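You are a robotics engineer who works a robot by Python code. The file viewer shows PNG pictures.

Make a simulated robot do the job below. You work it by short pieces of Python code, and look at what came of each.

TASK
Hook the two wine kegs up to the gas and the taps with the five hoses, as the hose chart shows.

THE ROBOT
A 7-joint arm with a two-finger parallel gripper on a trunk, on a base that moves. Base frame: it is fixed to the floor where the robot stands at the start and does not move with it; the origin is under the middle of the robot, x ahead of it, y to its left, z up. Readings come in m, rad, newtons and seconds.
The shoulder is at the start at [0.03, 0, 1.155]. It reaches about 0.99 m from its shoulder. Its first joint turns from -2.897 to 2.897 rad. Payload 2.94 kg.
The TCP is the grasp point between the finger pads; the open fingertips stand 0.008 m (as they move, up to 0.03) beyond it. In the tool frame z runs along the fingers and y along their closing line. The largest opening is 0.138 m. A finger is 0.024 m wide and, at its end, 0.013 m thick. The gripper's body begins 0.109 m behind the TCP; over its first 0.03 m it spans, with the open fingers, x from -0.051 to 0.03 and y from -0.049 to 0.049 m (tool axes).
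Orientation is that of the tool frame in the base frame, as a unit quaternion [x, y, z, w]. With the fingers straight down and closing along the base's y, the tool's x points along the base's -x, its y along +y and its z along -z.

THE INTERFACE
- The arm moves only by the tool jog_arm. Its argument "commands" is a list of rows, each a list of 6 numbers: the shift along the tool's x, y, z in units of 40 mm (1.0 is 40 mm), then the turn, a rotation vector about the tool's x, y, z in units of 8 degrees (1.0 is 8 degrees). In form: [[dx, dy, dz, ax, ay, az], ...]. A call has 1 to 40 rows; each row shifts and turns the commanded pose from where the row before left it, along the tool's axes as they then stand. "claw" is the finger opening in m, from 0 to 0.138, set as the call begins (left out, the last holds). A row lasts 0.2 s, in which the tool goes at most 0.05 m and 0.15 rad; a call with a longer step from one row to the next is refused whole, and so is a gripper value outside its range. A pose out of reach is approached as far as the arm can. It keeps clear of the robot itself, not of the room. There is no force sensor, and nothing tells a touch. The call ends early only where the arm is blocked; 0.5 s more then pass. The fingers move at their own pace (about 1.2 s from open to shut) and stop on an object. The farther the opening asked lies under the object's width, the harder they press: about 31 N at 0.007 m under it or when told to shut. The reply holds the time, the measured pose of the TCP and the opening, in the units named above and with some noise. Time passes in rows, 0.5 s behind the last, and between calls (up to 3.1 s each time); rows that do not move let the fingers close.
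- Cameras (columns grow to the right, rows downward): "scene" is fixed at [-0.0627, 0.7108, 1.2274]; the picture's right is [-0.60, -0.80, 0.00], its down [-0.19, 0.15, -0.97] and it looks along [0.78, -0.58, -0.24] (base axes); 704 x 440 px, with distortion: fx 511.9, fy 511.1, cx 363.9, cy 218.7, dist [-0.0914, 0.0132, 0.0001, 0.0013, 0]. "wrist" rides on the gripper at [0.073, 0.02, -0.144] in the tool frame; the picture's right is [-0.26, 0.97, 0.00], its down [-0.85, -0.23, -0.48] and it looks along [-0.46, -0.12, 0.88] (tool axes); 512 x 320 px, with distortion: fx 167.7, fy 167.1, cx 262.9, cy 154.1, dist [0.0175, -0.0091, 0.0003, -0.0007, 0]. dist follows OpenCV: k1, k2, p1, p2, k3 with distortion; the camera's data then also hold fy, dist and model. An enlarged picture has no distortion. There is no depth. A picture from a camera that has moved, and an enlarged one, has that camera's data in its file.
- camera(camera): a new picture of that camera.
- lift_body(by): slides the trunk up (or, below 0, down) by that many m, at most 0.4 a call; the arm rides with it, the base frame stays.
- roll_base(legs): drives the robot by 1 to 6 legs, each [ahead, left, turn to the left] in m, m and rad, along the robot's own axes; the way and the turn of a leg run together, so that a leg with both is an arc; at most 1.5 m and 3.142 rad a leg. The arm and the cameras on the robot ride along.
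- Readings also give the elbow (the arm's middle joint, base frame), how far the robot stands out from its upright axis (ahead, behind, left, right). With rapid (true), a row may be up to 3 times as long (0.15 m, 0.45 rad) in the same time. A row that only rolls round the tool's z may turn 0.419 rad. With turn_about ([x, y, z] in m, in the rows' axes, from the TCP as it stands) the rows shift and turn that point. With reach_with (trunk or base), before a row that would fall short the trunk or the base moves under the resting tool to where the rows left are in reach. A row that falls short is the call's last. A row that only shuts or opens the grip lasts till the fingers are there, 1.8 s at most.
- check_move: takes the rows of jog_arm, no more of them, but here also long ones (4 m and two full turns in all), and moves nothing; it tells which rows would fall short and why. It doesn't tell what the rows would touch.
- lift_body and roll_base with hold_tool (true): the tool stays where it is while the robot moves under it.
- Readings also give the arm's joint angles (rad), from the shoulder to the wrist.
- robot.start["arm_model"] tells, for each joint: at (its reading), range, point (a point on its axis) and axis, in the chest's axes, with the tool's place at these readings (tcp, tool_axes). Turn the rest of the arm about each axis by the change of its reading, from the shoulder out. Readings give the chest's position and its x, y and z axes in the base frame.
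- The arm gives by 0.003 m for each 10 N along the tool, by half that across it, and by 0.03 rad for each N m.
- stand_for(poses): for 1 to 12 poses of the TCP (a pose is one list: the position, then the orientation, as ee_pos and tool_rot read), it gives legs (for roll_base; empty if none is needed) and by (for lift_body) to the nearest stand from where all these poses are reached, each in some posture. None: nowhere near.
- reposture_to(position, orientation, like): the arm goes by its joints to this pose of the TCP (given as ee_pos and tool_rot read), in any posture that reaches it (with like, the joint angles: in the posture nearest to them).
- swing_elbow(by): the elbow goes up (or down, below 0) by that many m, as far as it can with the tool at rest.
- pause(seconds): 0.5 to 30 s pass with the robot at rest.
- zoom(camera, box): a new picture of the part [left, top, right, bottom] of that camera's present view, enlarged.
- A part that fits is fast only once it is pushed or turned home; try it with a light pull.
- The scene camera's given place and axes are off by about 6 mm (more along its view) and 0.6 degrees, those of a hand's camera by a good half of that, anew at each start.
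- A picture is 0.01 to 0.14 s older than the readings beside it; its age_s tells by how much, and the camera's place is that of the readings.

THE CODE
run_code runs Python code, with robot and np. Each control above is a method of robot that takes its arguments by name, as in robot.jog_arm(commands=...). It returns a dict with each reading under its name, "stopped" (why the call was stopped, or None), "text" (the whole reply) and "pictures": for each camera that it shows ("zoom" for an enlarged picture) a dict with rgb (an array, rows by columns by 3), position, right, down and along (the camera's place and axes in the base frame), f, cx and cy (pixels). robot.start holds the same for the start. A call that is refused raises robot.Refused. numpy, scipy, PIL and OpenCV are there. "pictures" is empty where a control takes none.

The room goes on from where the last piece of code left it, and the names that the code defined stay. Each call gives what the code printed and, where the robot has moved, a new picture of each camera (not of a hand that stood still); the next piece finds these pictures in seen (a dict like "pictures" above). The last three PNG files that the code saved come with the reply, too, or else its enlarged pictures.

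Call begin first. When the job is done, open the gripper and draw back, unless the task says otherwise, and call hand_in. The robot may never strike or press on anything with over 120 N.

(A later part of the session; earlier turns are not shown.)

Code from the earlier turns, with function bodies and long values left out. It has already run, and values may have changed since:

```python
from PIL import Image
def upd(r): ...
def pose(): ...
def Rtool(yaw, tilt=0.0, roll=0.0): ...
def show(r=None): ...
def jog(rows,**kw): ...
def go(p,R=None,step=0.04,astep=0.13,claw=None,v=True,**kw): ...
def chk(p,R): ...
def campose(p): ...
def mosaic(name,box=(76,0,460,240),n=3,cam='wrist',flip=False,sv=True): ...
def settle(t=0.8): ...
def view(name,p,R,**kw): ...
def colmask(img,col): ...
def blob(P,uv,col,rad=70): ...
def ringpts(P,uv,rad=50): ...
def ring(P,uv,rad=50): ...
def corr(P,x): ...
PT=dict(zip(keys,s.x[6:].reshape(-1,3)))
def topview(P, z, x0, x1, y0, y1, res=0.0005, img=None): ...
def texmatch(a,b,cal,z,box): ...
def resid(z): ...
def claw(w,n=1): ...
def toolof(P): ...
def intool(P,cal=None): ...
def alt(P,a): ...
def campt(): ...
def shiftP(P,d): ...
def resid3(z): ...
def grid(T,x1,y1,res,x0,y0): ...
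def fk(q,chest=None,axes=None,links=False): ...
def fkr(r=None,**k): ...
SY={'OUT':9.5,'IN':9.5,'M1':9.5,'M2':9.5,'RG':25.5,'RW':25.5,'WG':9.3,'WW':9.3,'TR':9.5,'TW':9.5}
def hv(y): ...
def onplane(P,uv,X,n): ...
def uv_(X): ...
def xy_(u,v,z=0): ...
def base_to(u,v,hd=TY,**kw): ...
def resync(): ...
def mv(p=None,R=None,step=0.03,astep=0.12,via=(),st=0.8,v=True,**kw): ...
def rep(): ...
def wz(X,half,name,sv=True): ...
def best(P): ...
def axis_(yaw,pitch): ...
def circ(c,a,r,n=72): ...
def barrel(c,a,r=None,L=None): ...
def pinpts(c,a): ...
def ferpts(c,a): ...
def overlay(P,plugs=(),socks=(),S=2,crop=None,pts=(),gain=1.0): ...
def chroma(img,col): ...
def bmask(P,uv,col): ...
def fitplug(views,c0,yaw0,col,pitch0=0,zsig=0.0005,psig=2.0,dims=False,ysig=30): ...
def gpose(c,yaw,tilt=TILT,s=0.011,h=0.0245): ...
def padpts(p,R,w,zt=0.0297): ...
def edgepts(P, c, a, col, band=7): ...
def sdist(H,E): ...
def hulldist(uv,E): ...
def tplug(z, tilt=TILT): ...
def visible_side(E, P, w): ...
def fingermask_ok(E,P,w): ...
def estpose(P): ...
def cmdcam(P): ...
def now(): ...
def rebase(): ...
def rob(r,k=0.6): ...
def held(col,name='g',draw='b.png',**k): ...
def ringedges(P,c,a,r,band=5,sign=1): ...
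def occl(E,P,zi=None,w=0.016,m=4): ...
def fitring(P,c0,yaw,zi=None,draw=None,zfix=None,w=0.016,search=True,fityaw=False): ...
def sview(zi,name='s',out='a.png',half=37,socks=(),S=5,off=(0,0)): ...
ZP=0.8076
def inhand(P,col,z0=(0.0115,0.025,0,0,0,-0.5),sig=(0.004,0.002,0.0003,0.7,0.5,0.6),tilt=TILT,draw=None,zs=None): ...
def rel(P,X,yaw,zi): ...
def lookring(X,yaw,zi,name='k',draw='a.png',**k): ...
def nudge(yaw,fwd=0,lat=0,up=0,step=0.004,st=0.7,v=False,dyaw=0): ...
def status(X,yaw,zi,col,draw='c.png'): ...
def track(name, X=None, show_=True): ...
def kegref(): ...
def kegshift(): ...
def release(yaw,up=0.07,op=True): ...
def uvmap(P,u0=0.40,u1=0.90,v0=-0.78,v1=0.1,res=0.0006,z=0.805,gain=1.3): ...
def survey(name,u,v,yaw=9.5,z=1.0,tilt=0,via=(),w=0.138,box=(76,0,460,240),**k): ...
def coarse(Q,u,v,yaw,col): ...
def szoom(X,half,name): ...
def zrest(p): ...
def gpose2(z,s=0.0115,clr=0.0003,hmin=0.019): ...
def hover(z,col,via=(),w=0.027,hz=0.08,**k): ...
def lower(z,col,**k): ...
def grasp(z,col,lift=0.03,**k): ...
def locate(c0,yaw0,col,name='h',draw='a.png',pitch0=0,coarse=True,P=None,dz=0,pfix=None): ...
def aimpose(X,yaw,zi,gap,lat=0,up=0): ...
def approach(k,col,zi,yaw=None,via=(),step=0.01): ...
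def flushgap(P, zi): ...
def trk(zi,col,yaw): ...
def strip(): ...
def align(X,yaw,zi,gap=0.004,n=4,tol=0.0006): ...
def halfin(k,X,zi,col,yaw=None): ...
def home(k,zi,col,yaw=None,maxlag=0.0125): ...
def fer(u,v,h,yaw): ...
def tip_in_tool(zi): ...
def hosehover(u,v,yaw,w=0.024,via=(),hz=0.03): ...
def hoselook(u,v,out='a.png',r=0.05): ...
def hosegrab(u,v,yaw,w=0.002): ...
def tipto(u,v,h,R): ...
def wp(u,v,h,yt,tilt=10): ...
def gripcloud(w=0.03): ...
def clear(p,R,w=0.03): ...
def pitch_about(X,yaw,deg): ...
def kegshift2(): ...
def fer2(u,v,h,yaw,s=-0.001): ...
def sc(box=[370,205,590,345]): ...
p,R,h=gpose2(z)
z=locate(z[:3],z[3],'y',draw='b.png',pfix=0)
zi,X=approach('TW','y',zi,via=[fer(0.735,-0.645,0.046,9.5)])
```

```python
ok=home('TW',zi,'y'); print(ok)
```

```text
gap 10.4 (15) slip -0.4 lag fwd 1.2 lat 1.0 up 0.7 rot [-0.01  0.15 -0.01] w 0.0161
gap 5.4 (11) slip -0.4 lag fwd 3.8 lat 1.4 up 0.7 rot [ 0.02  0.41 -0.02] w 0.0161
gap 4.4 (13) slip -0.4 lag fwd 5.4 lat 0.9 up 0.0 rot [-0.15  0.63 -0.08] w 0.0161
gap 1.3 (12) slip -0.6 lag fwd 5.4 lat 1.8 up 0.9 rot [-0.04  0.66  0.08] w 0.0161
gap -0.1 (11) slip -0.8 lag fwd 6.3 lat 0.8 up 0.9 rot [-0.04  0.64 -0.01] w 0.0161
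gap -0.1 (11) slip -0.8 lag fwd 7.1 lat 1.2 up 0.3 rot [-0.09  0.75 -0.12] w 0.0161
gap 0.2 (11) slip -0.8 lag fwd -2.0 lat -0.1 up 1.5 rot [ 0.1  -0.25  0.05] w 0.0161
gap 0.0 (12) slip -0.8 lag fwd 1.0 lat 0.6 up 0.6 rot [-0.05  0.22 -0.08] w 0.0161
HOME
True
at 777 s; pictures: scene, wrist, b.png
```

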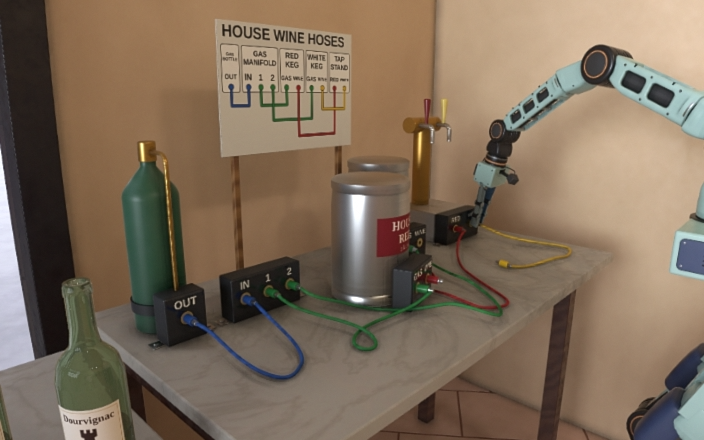

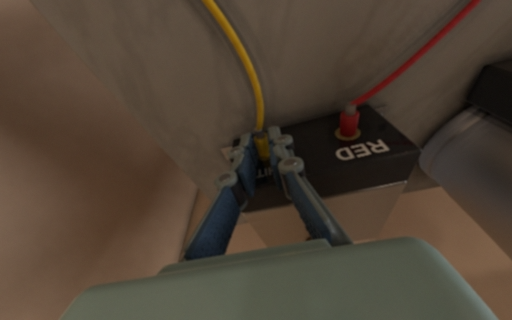

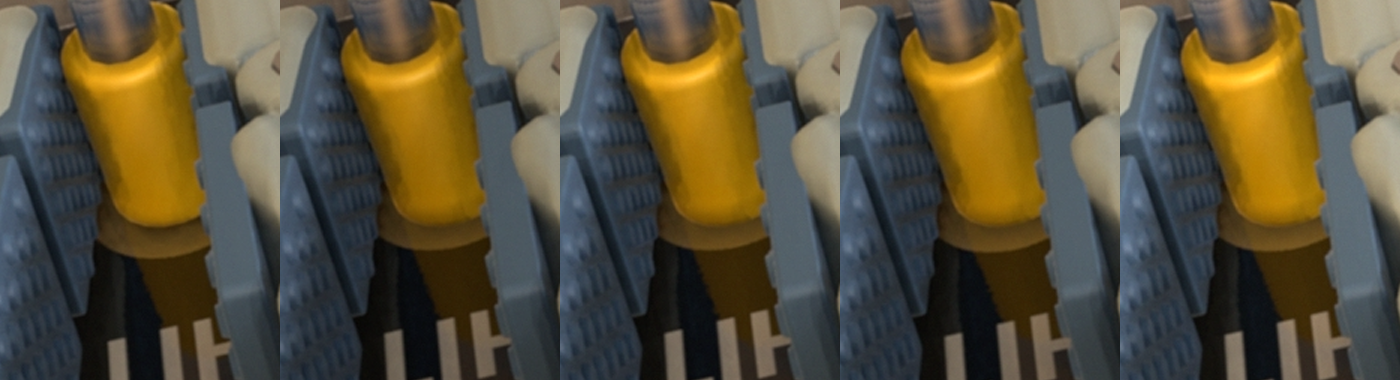

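```python
release(9.5)
Q=survey('s_tw',0.62,-0.45,z=1.0,via=[(xy_(0.72,-0.60,1.0),Rtool(9.5,0))])
```

```text
t 781.1 cmd [ 0.8792 -0.4937  0.9398] | ee [ 0.5 -1.5 -0.7] cam [ 1.6 -0.6 -1. ] fk [ 1.3 -0.8 -0.8] | rot [-0.7  3.3  0.7] w 0.0288 q [ 0.4   0.87  0.11  1.27  0.    0.76 -0.34]
t 785.4 cmd [ 0.6858 -0.3415  1.    ] | ee [ 1.5 -0.7 -0.5] cam [-0.5 -1.3 -1.4] fk [ 0.  -0.8 -0.5] | rot [ 0.3  5.  -2.5] w 0.1377 q [ 0.11  0.45  0.09  1.8  -0.05  0.9   0.  ]
at 785 s; pictures: scene, wrist, a.png
```

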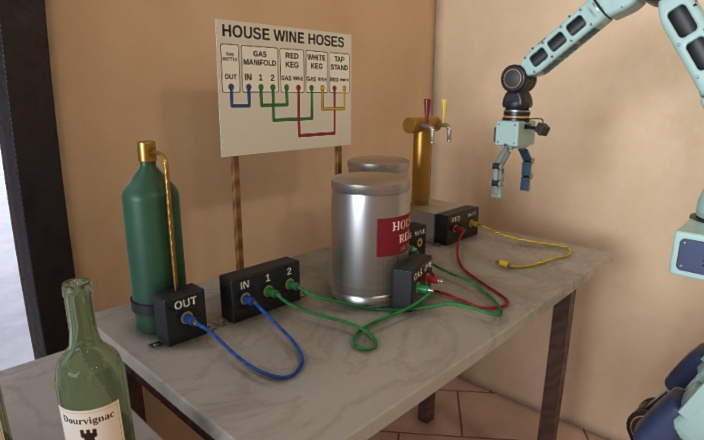

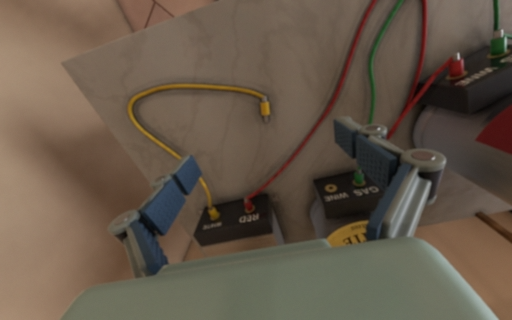

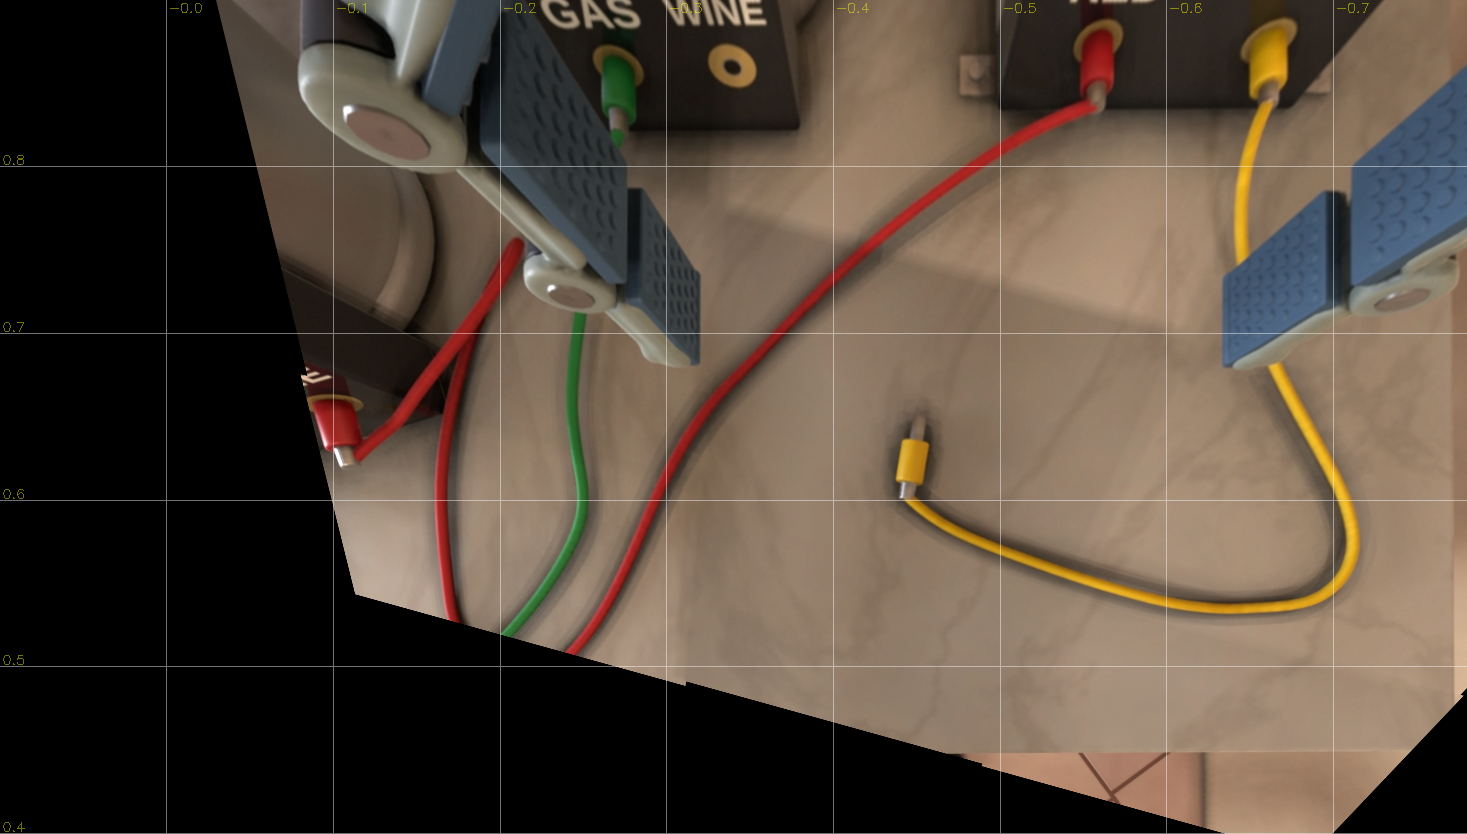

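```python
z=np.r_[xy_(0.623,-0.447,ZP),-1.0,0]
z=hover(z,'y',w=0.027,pfix=0); print(z, uv_(z[:3]))
```

```text
t 788.4 cmd [ 0.6767 -0.3378  0.8667] | ee [-0.8  1.3 -0.8] cam [-0.5  1.6 -0. ] fk [-1.1  0.7 -1.4] | rot [-1.  -0.9  1.6] w 0.0263 q [-0.05  0.59 -0.05  2.14 -0.11  0.16  0.29]
plug [ 0.6882 -0.3377  0.8076 -0.0961  0.0004] uv [ 0.623  -0.4466  0.8076] free pitch 0.0 bias 0.58 n 159 med 0.29
[ 0.6882 -0.3377  0.8076 -0.0961  0.0004] [ 0.623  -0.4466  0.8076]
at 788 s; pictures: scene, wrist, a.png
```

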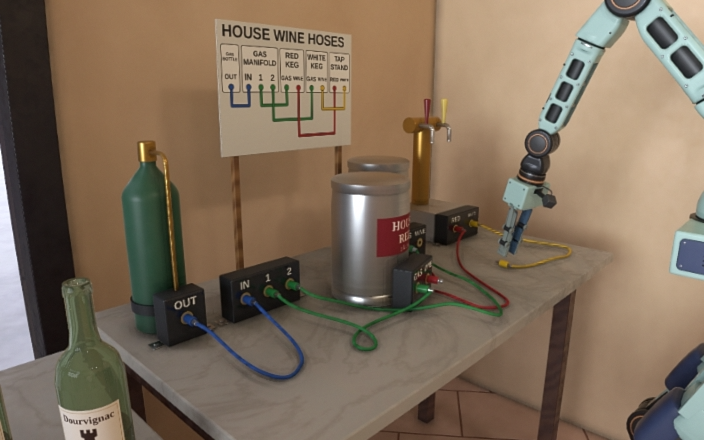

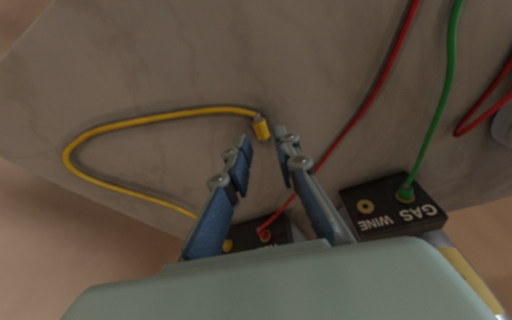

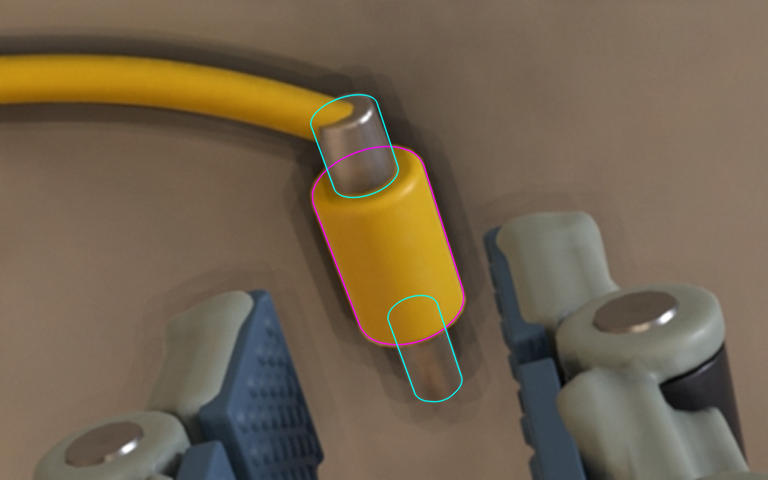

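```python
z=lower(z,'y',pfix=0)
zi=grasp(z,'y'); print(zi)
```

```text
t 790.7 cmd [ 0.6767 -0.3377  0.8387] | ee [-0.5  0.5  0.8] cam [-0.5 -1.2  0.4] fk [-0.5 -1.7  0. ] | rot [ 1.2  0.9 -5.6] w 0.0263 q [-0.04  0.66 -0.05  2.13 -0.11  0.1   0.28]
plug [ 0.6876 -0.3376  0.8076 -0.8431  0.0008] uv [ 0.6224 -0.4464  0.8076] free pitch 0.0 bias -0.02 n 152 med 0.42
t 791.9 cmd [ 0.6761 -0.3374  0.8317] | ee [ 0.4 -1.3 -0.3] cam [ 0.5 -2.2 -0.2] fk [ 1.3 -1.2 -0.2] | rot [-1.2  2.2  6.1] w 0.0263 q [-0.04  0.68 -0.06  2.12 -0.11  0.08  0.28]
expected s,h,y [10.6 23.8  1.4]
width 0.0158
t 795.0 cmd [ 0.6761 -0.3374  0.8617] | ee [ 2.1 -1.8  1.7] cam [ 1.2 -1.4  0.5] fk [ 0.8 -3.1  0.3] | rot [1.2 1.5 7.3] w 0.0158 q [-0.03  0.6  -0.05  2.14 -0.11  0.15  0.27]
in hand s,h,y mm [10.   22.99  0.42] pitch,yaw,bias [ 0.19  0.58 -0.23] n 90 med 0.56
[ 0.01    0.023   0.0004  0.1897  0.5771 -0.2292]
at 795 s; pictures: scene, wrist, b.png, c.png
```

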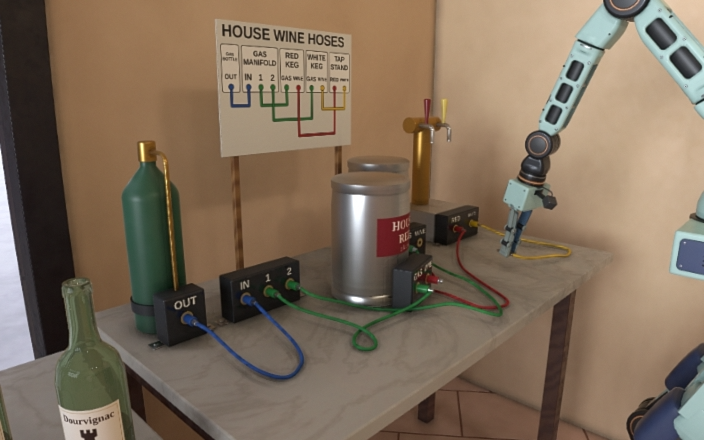

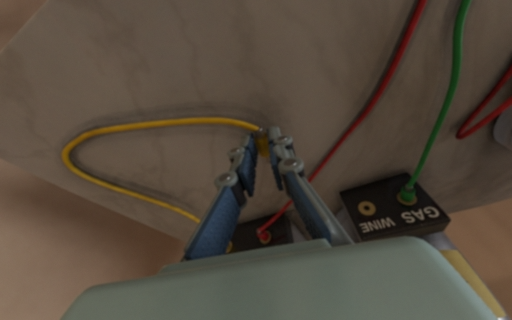

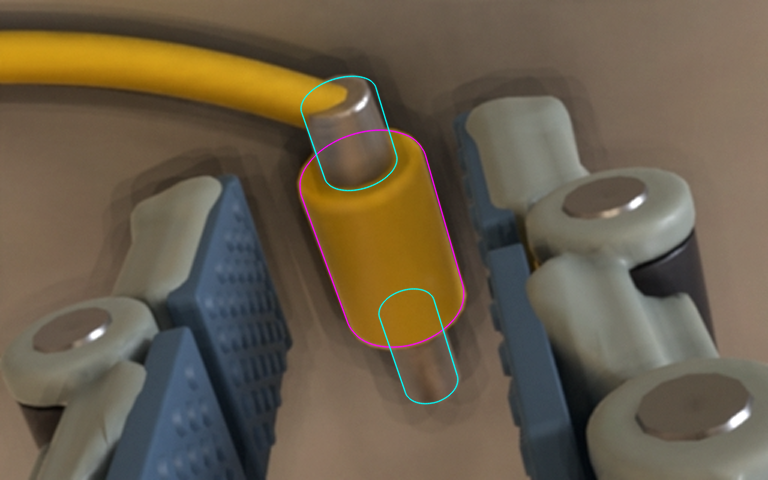

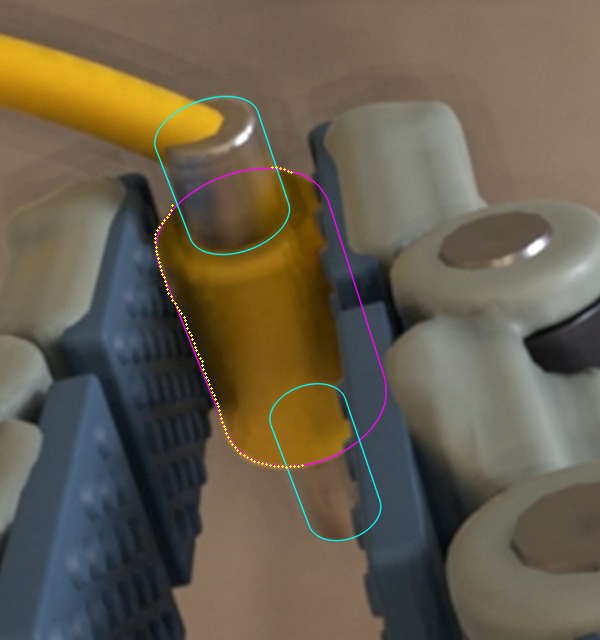

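```python
rebase()
zi,X=approach('WW','y',zi,via=[fer(0.64,-0.42,0.06,9.5),fer(0.72,-0.365,0.055,9.5)])
print(X,uv_(X),uv_(PT['WW']))
```

```text
t 800.2 cmd [ 0.8007 -0.2081  0.8689] | ee [-0.5  0.7 -0.4] cam [-1.   1.  -1.2] fk [ 0.6 -0.8  0.3] | rot [ 0.2 -3.  -2.5] w 0.0158 q [-0.16  0.84  0.02  1.57 -0.13  0.48  0.28]
in hand s,h,y mm [10.79 23.65  0.37] pitch,yaw,bias [ 0.14  0.65 -0.37] n 85 med 0.43
ring [ 0.8674 -0.2096  0.8467] uv [ 0.8209 -0.3499  0.8467] bias -0.05 yaw 10.1 n 70 120 med 0.24
   gap 27.3 lat 12.3 up -1.6 mm; yaw -0.2 pitch 0.3
ring [ 0.8683 -0.2096  0.846 ] uv [ 0.8218 -0.3501  0.846 ] bias -0.07 yaw 9.3 n 70 120 med 0.32
   gap 28.2 lat 12.4 up -0.9 mm; yaw -0.2 pitch 0.3
[ 0.8683 -0.2096  0.846 ] [ 0.8218 -0.3501  0.846 ] [ 0.8228 -0.3495  0.846 ]
at 800 s; pictures: scene, wrist, b.png, a.png
```

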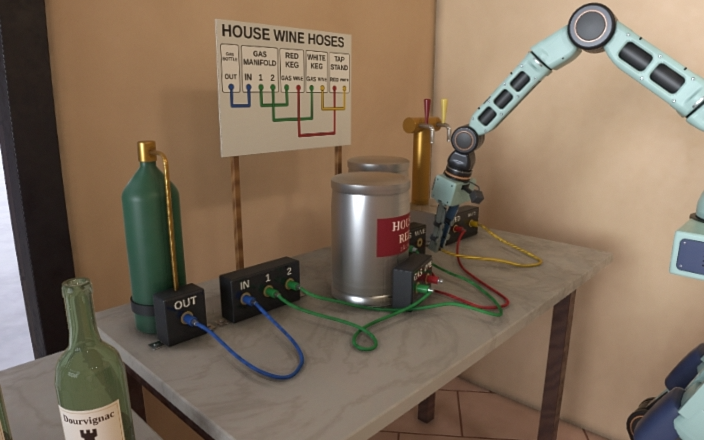

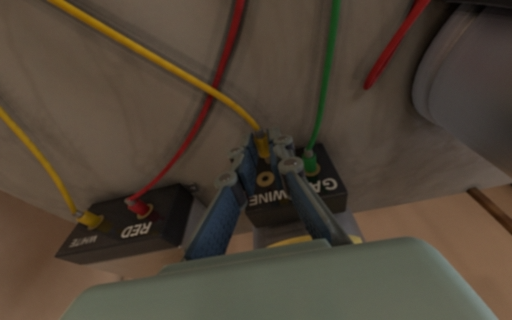

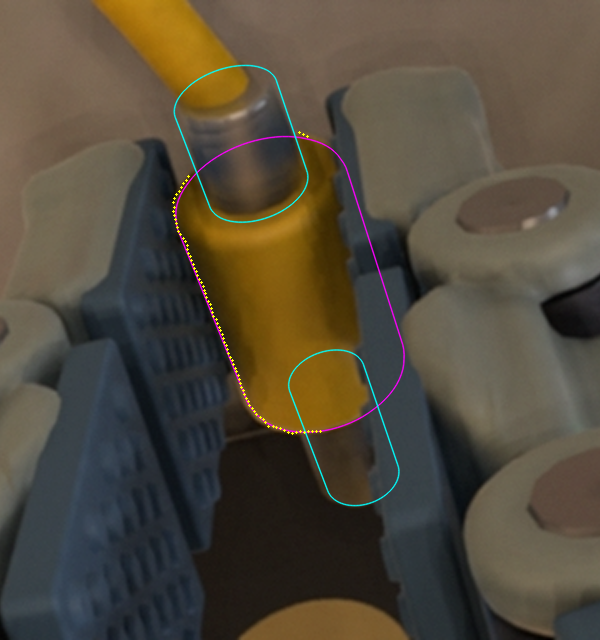

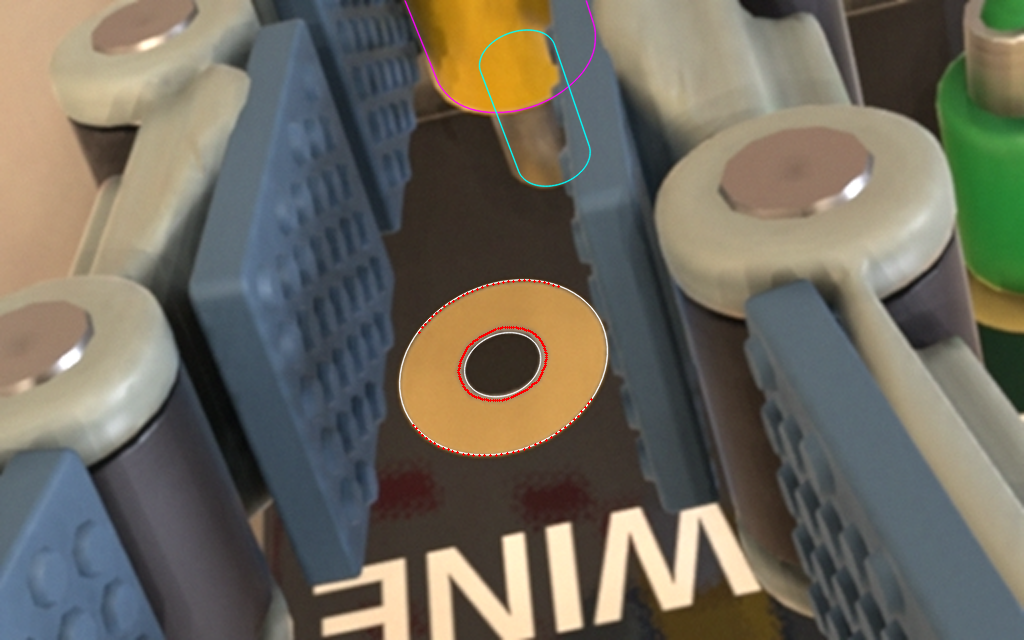

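```python
zi=np.array(zi); zi[4]=-0.3
halfin('WW',X,zi,'y')
```

```text
align gap,lat,up [ 6.3  0.7 -0.5] ring [ 0.822  -0.3497  0.8463]
align gap,lat,up [ 4.3  0.2 -0.1] ring [ 0.8223 -0.3494  0.845 ]
gap 11.4 (13) slip -0.5 lag fwd -0.1 lat -0.4 up 1.8 rot [-0.03  0.24  0.07] w 0.0158
at 806 s; pictures: scene, wrist, c.png, b.png
```

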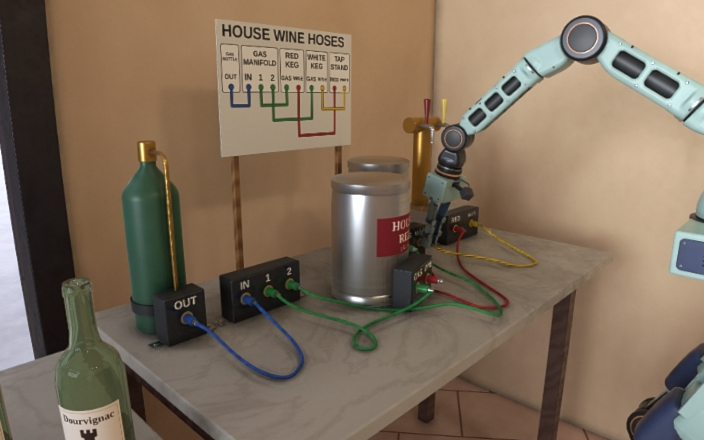

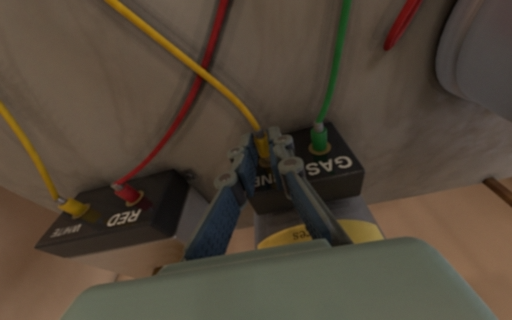

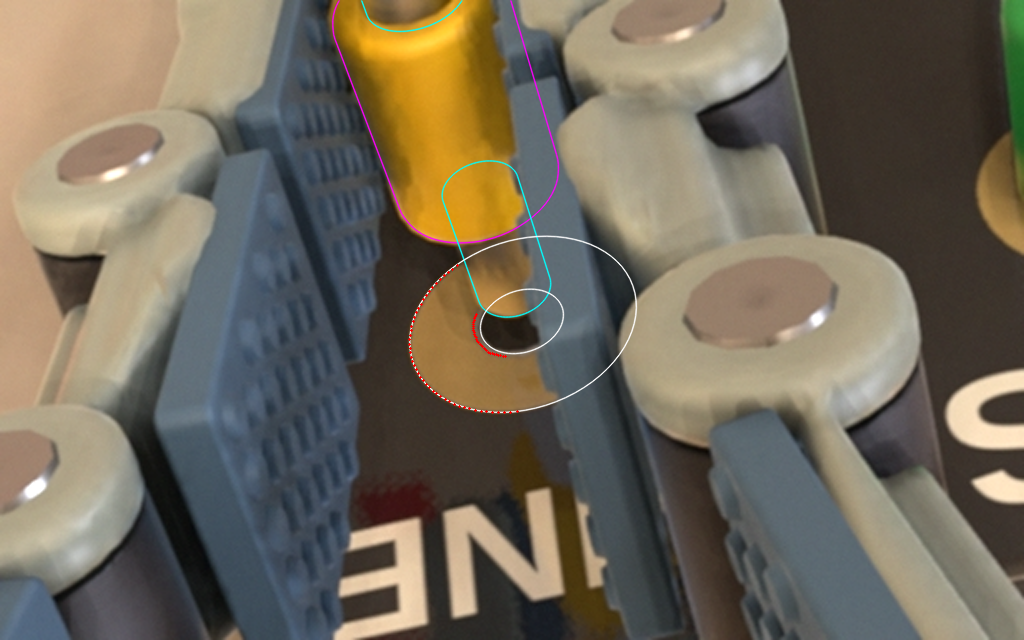

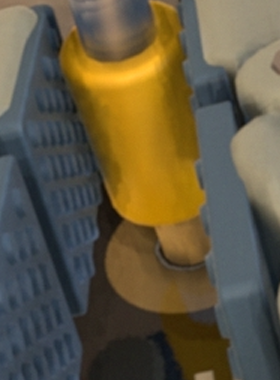

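```python
ok=home('WW',zi,'y'); print(ok)
```

```text
gap 11.4 (13) slip -0.5 lag fwd -0.1 lat -0.4 up 1.8 rot [-0.03  0.24  0.07] w 0.0158
gap 5.3 (8) slip -0.5 lag fwd 2.2 lat -1.4 up 2.0 rot [0.07 0.57 0.15] w 0.0158
gap 4.8 (5) slip -0.6 lag fwd 4.5 lat -1.1 up 2.0 rot [0.14 0.79 0.18] w 0.0158
gap 4.0 (8) slip -0.6 lag fwd 6.2 lat -1.5 up 2.0 rot [0.17 0.99 0.24] w 0.0158
gap 1.1 (9) slip -0.7 lag fwd 5.1 lat -1.2 up 2.0 rot [0.14 0.89 0.15] w 0.0158
gap -0.1 (8) slip -1.0 lag fwd 7.0 lat -1.2 up 1.9 rot [0.12 0.92 0.09] w 0.0158
gap -0.1 (8) slip -1.0 lag fwd 7.8 lat -1.2 up 1.9 rot [0.14 1.   0.14] w 0.0158
gap -0.1 (9) slip -0.9 lag fwd -2.2 lat -1.3 up 1.6 rot [ 0.07 -0.    0.11] w 0.0158
gap -0.2 (9) slip -0.9 lag fwd 0.9 lat -1.4 up 1.2 rot [0.07 0.19 0.16] w 0.0158
HOME
True
at 815 s; pictures: scene, wrist, b.png
```

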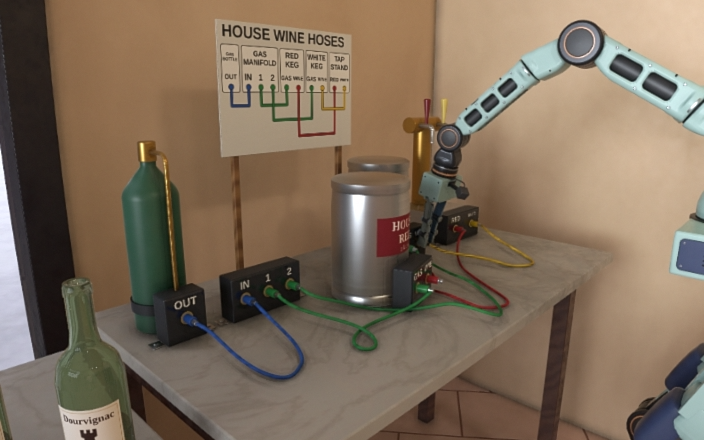

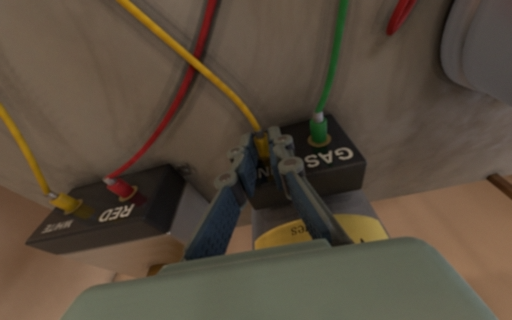

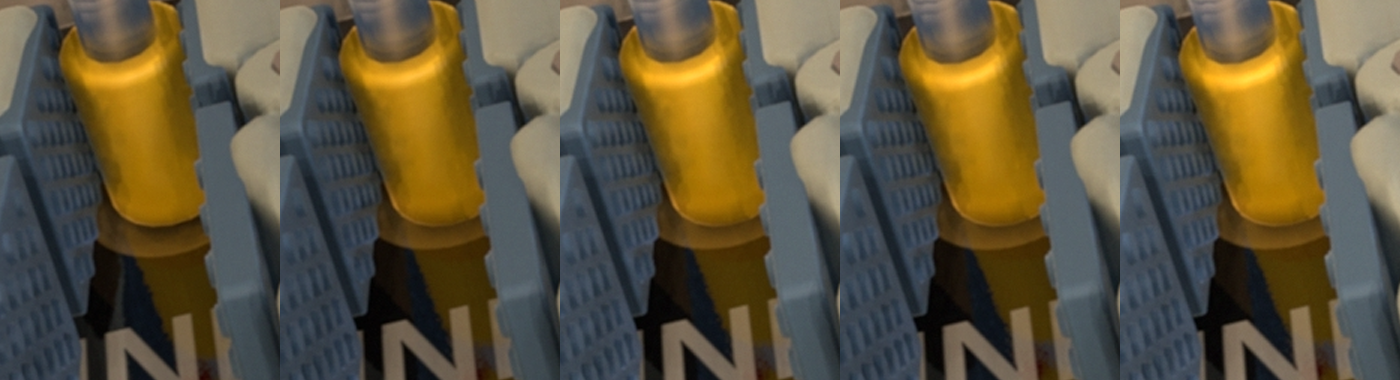

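```python
release(9.5)
Q=survey('fin1',0.68,-0.45,z=0.98,via=[(xy_(0.70,-0.37,0.98),Rtool(9.5,10))])
ims=[]
for k in ('TW','TR','WW','WG'):
    P=wz(PT[k]-0.012*hv(SY[k]) if len(hv(SY[k]))==3 else PT[k],22,'f'+k,sv=False)
    ims.append(np.array(P['rgb']))
Image.fromarray(np.vstack([np.hstack(ims[:2]),np.hstack(ims[2:])])).save('b.png')
```

```text
t 818.9 cmd [ 0.8199 -0.2184  0.9406] | ee [ 0.2  1.4 -0.7] cam [-2.1  0.7 -0.8] fk [-1.   0.2 -1. ] | rot [ 4.7 -0.9 -3.6] w 0.029 q [-0.11  0.75  0.05  1.5  -0.11  0.64  0.23]
t 822.2 cmd [ 0.7449 -0.3316  0.98  ] | ee [-0.2  0.8 -1.1] cam [-1.3  1.1 -0.5] fk [-0.2  0.3 -1. ] | rot [-1.7 -1.6  3.3] w 0.1382 q [ 0.1   0.61  0.1   1.59 -0.08  0.94  0.02]
at 822 s; pictures: scene, wrist, a.png, b.png
```

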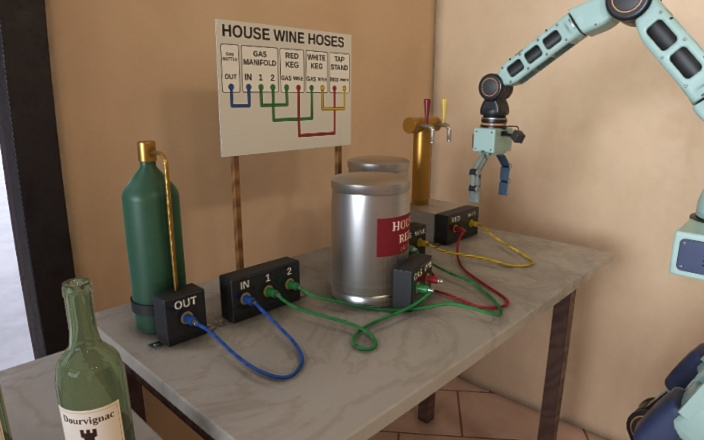

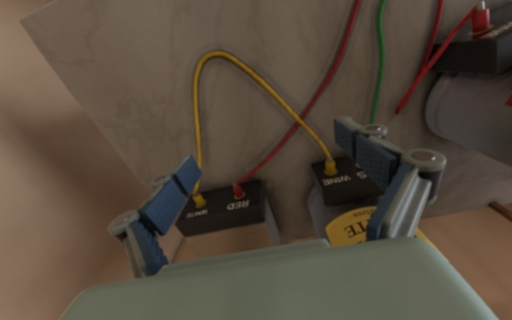

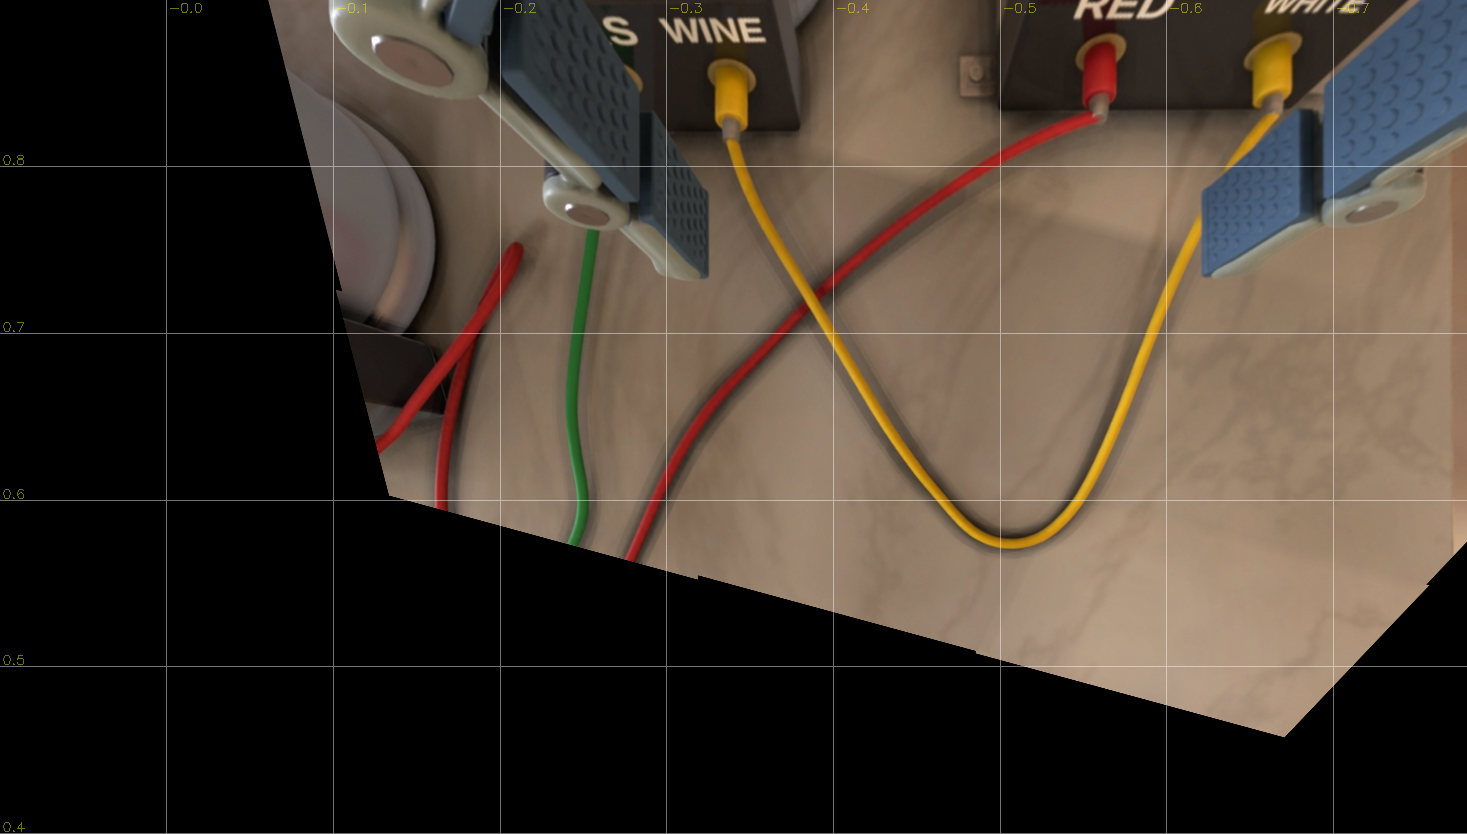

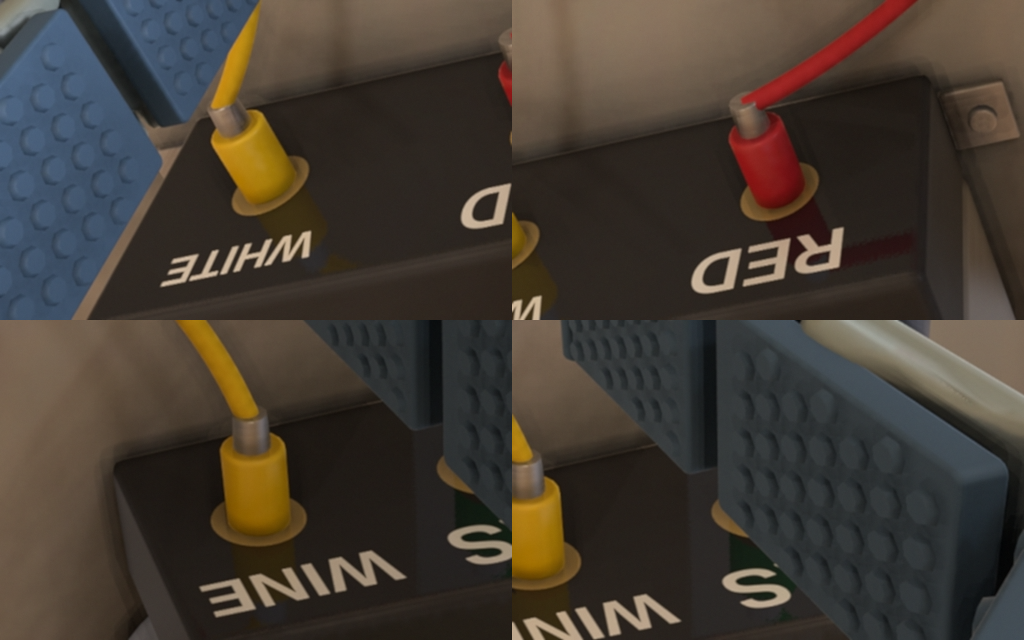

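```python
def look(keys,half=22):
    out=[]
    for k in keys:
        P=wz(PT[k]-0.012*axis_(SY[k],0),half,'f'+k,sv=False); out.append(np.array(P['rgb']))
    return out
mv(xy_(0.66,-0.33,0.99),Rtool(9.5,0))
ims=look(['WG','WW'])
mv(xy_(0.53,-0.17,0.98),Rtool(25,0),via=[(xy_(0.55,-0.30,0.99),Rtool(15,0))])
ims+=look(['RW','RG'],24)
Image.fromarray(np.vstack([np.hstack(ims[:2]),np.hstack(ims[2:])])).save('b.png')
```

```text
t 824.4 cmd [ 0.7054 -0.2165  0.99  ] | ee [ 0.2 -0.1  0.7] cam [-1.7 -0.1  0.6] fk [-0.5  0.7  0.9] | rot [-4.  -1.8  3.4] w 0.1382 q [-0.11  0.57  0.13  1.62 -0.09  0.95  0.26]
t 827.3 cmd [ 0.5508 -0.0802  0.98  ] | ee [-0.1 -0.4 -1.1] cam [-1.4 -0.8  0.7] fk [-1.1 -0.7  0. ] | rot [ 5.9 -2.9 -3.4] w 0.1382 q [-0.4   0.45  0.24  1.87 -0.14  0.83  0.44]
at 827 s; pictures: scene, wrist, b.png
```

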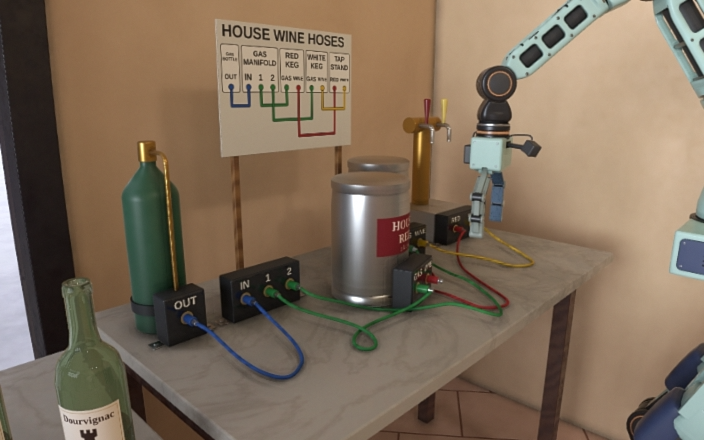

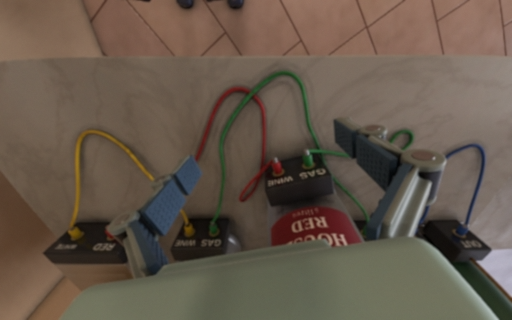

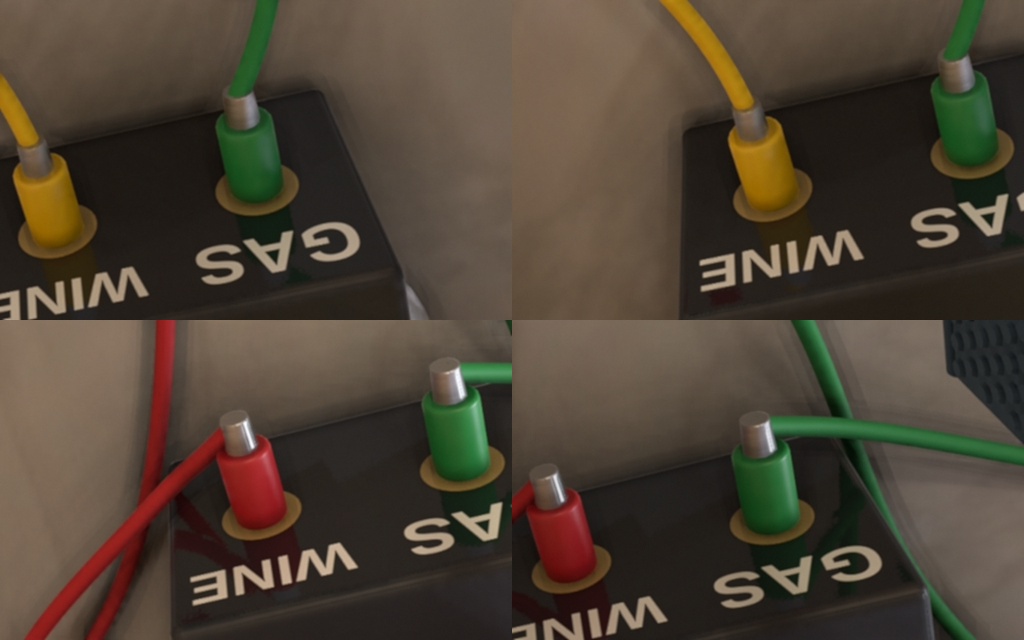

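```python
mv(xy_(0.47,-0.36,1.15),Rtool(9.5,0))
base_to(0.0,-0.36)
rebase(); settle(5.0)
a=sc([150,250,370,388]); b=sc([205,12,365,162]); c=sc([330,190,560,334])
H=440
def fit(x): return np.array(Image.fromarray(x).resize((int(x.shape[1]*H/x.shape[0]),H)))
Image.fromarray(np.hstack([fit(a),fit(b)])).save('a.png')
Image.fromarray(np.hstack([fit(sc([165,295,225,340])),fit(sc([230,270,310,320]))])).save('b.png')
s0=robot.start['pictures']['scene']['rgb']; s1=robot.camera(camera='scene')['pictures']['scene']['rgb']
Image.fromarray(np.hstack([s0,s1])).save('c.png')
try: print(kegshift2())
except Exception as e: print('kegshift',e)
```

```text
t 831.3 cmd [ 0.523  -0.2775  1.15  ] | ee [ 0.   1.8 -0.1] cam [-0.1  0.5 -0.1] fk [-0.9  0.1  0.3] | rot [2.4 0.8 0.4] w 0.1382 q [-0.73 -0.12 -0.48  2.04 -0.06  1.21  0.27]
None [0.0606, -0.3535, 0.163] [ 0.0014 -0.3587  0.    ]
   red keg shift px [ 0.03 -0.04]
None
at 838 s; pictures: scene, wrist, a.png, b.png, c.png
```

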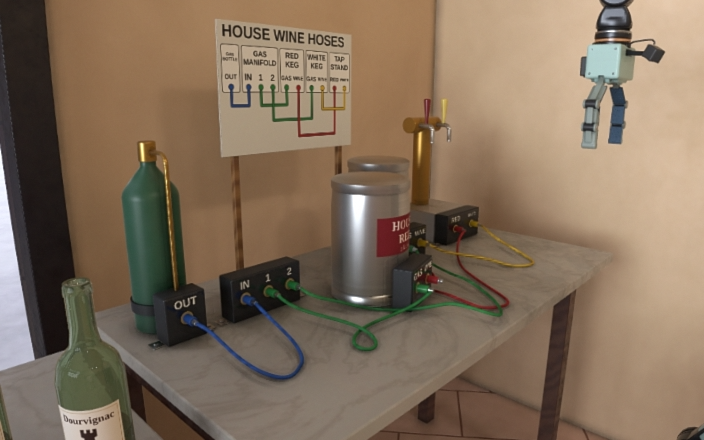

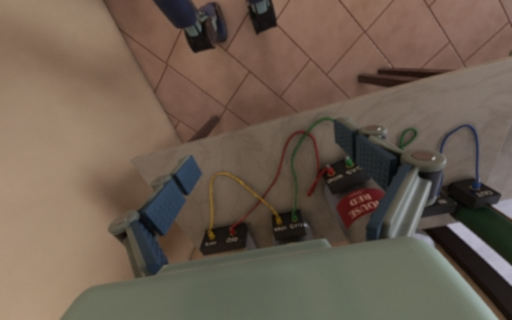

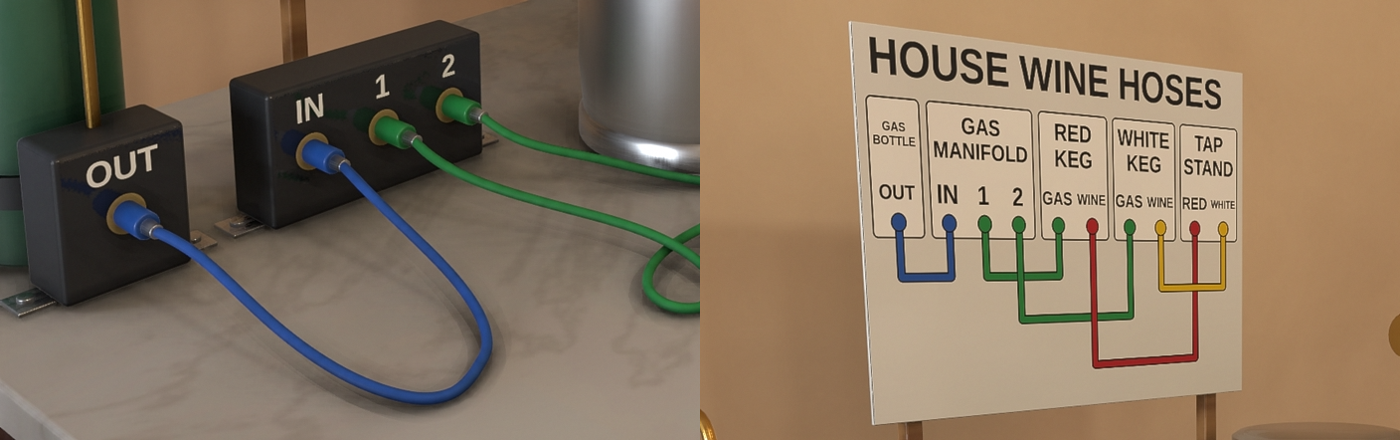

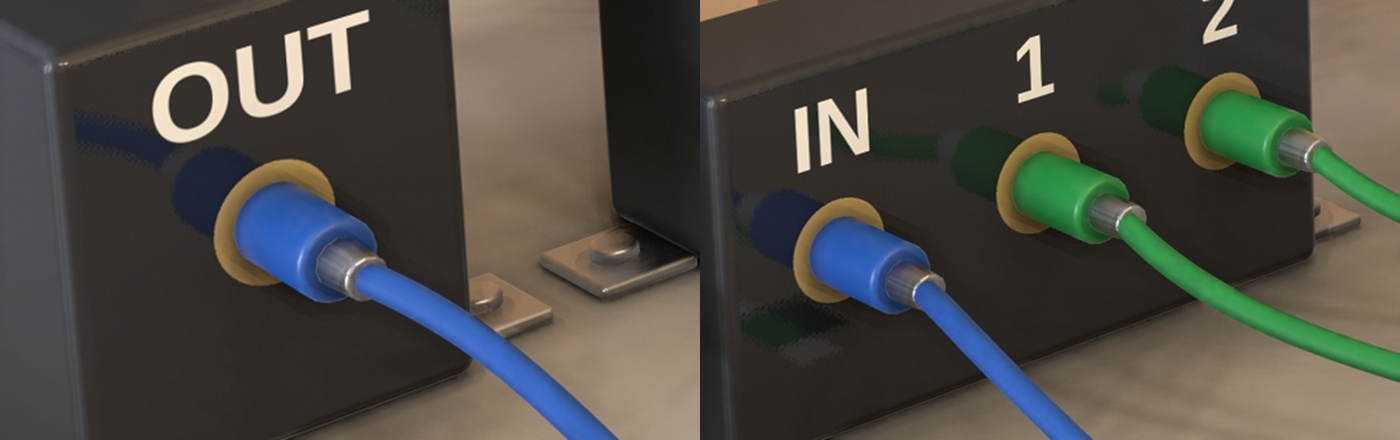

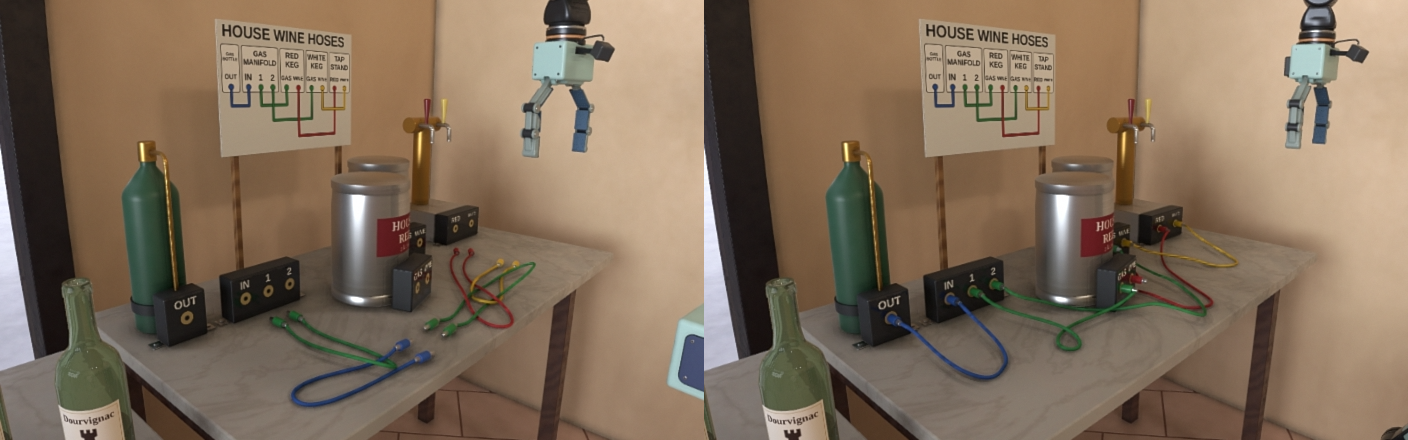

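Request:
hand_in()

```text
Handed in.
```

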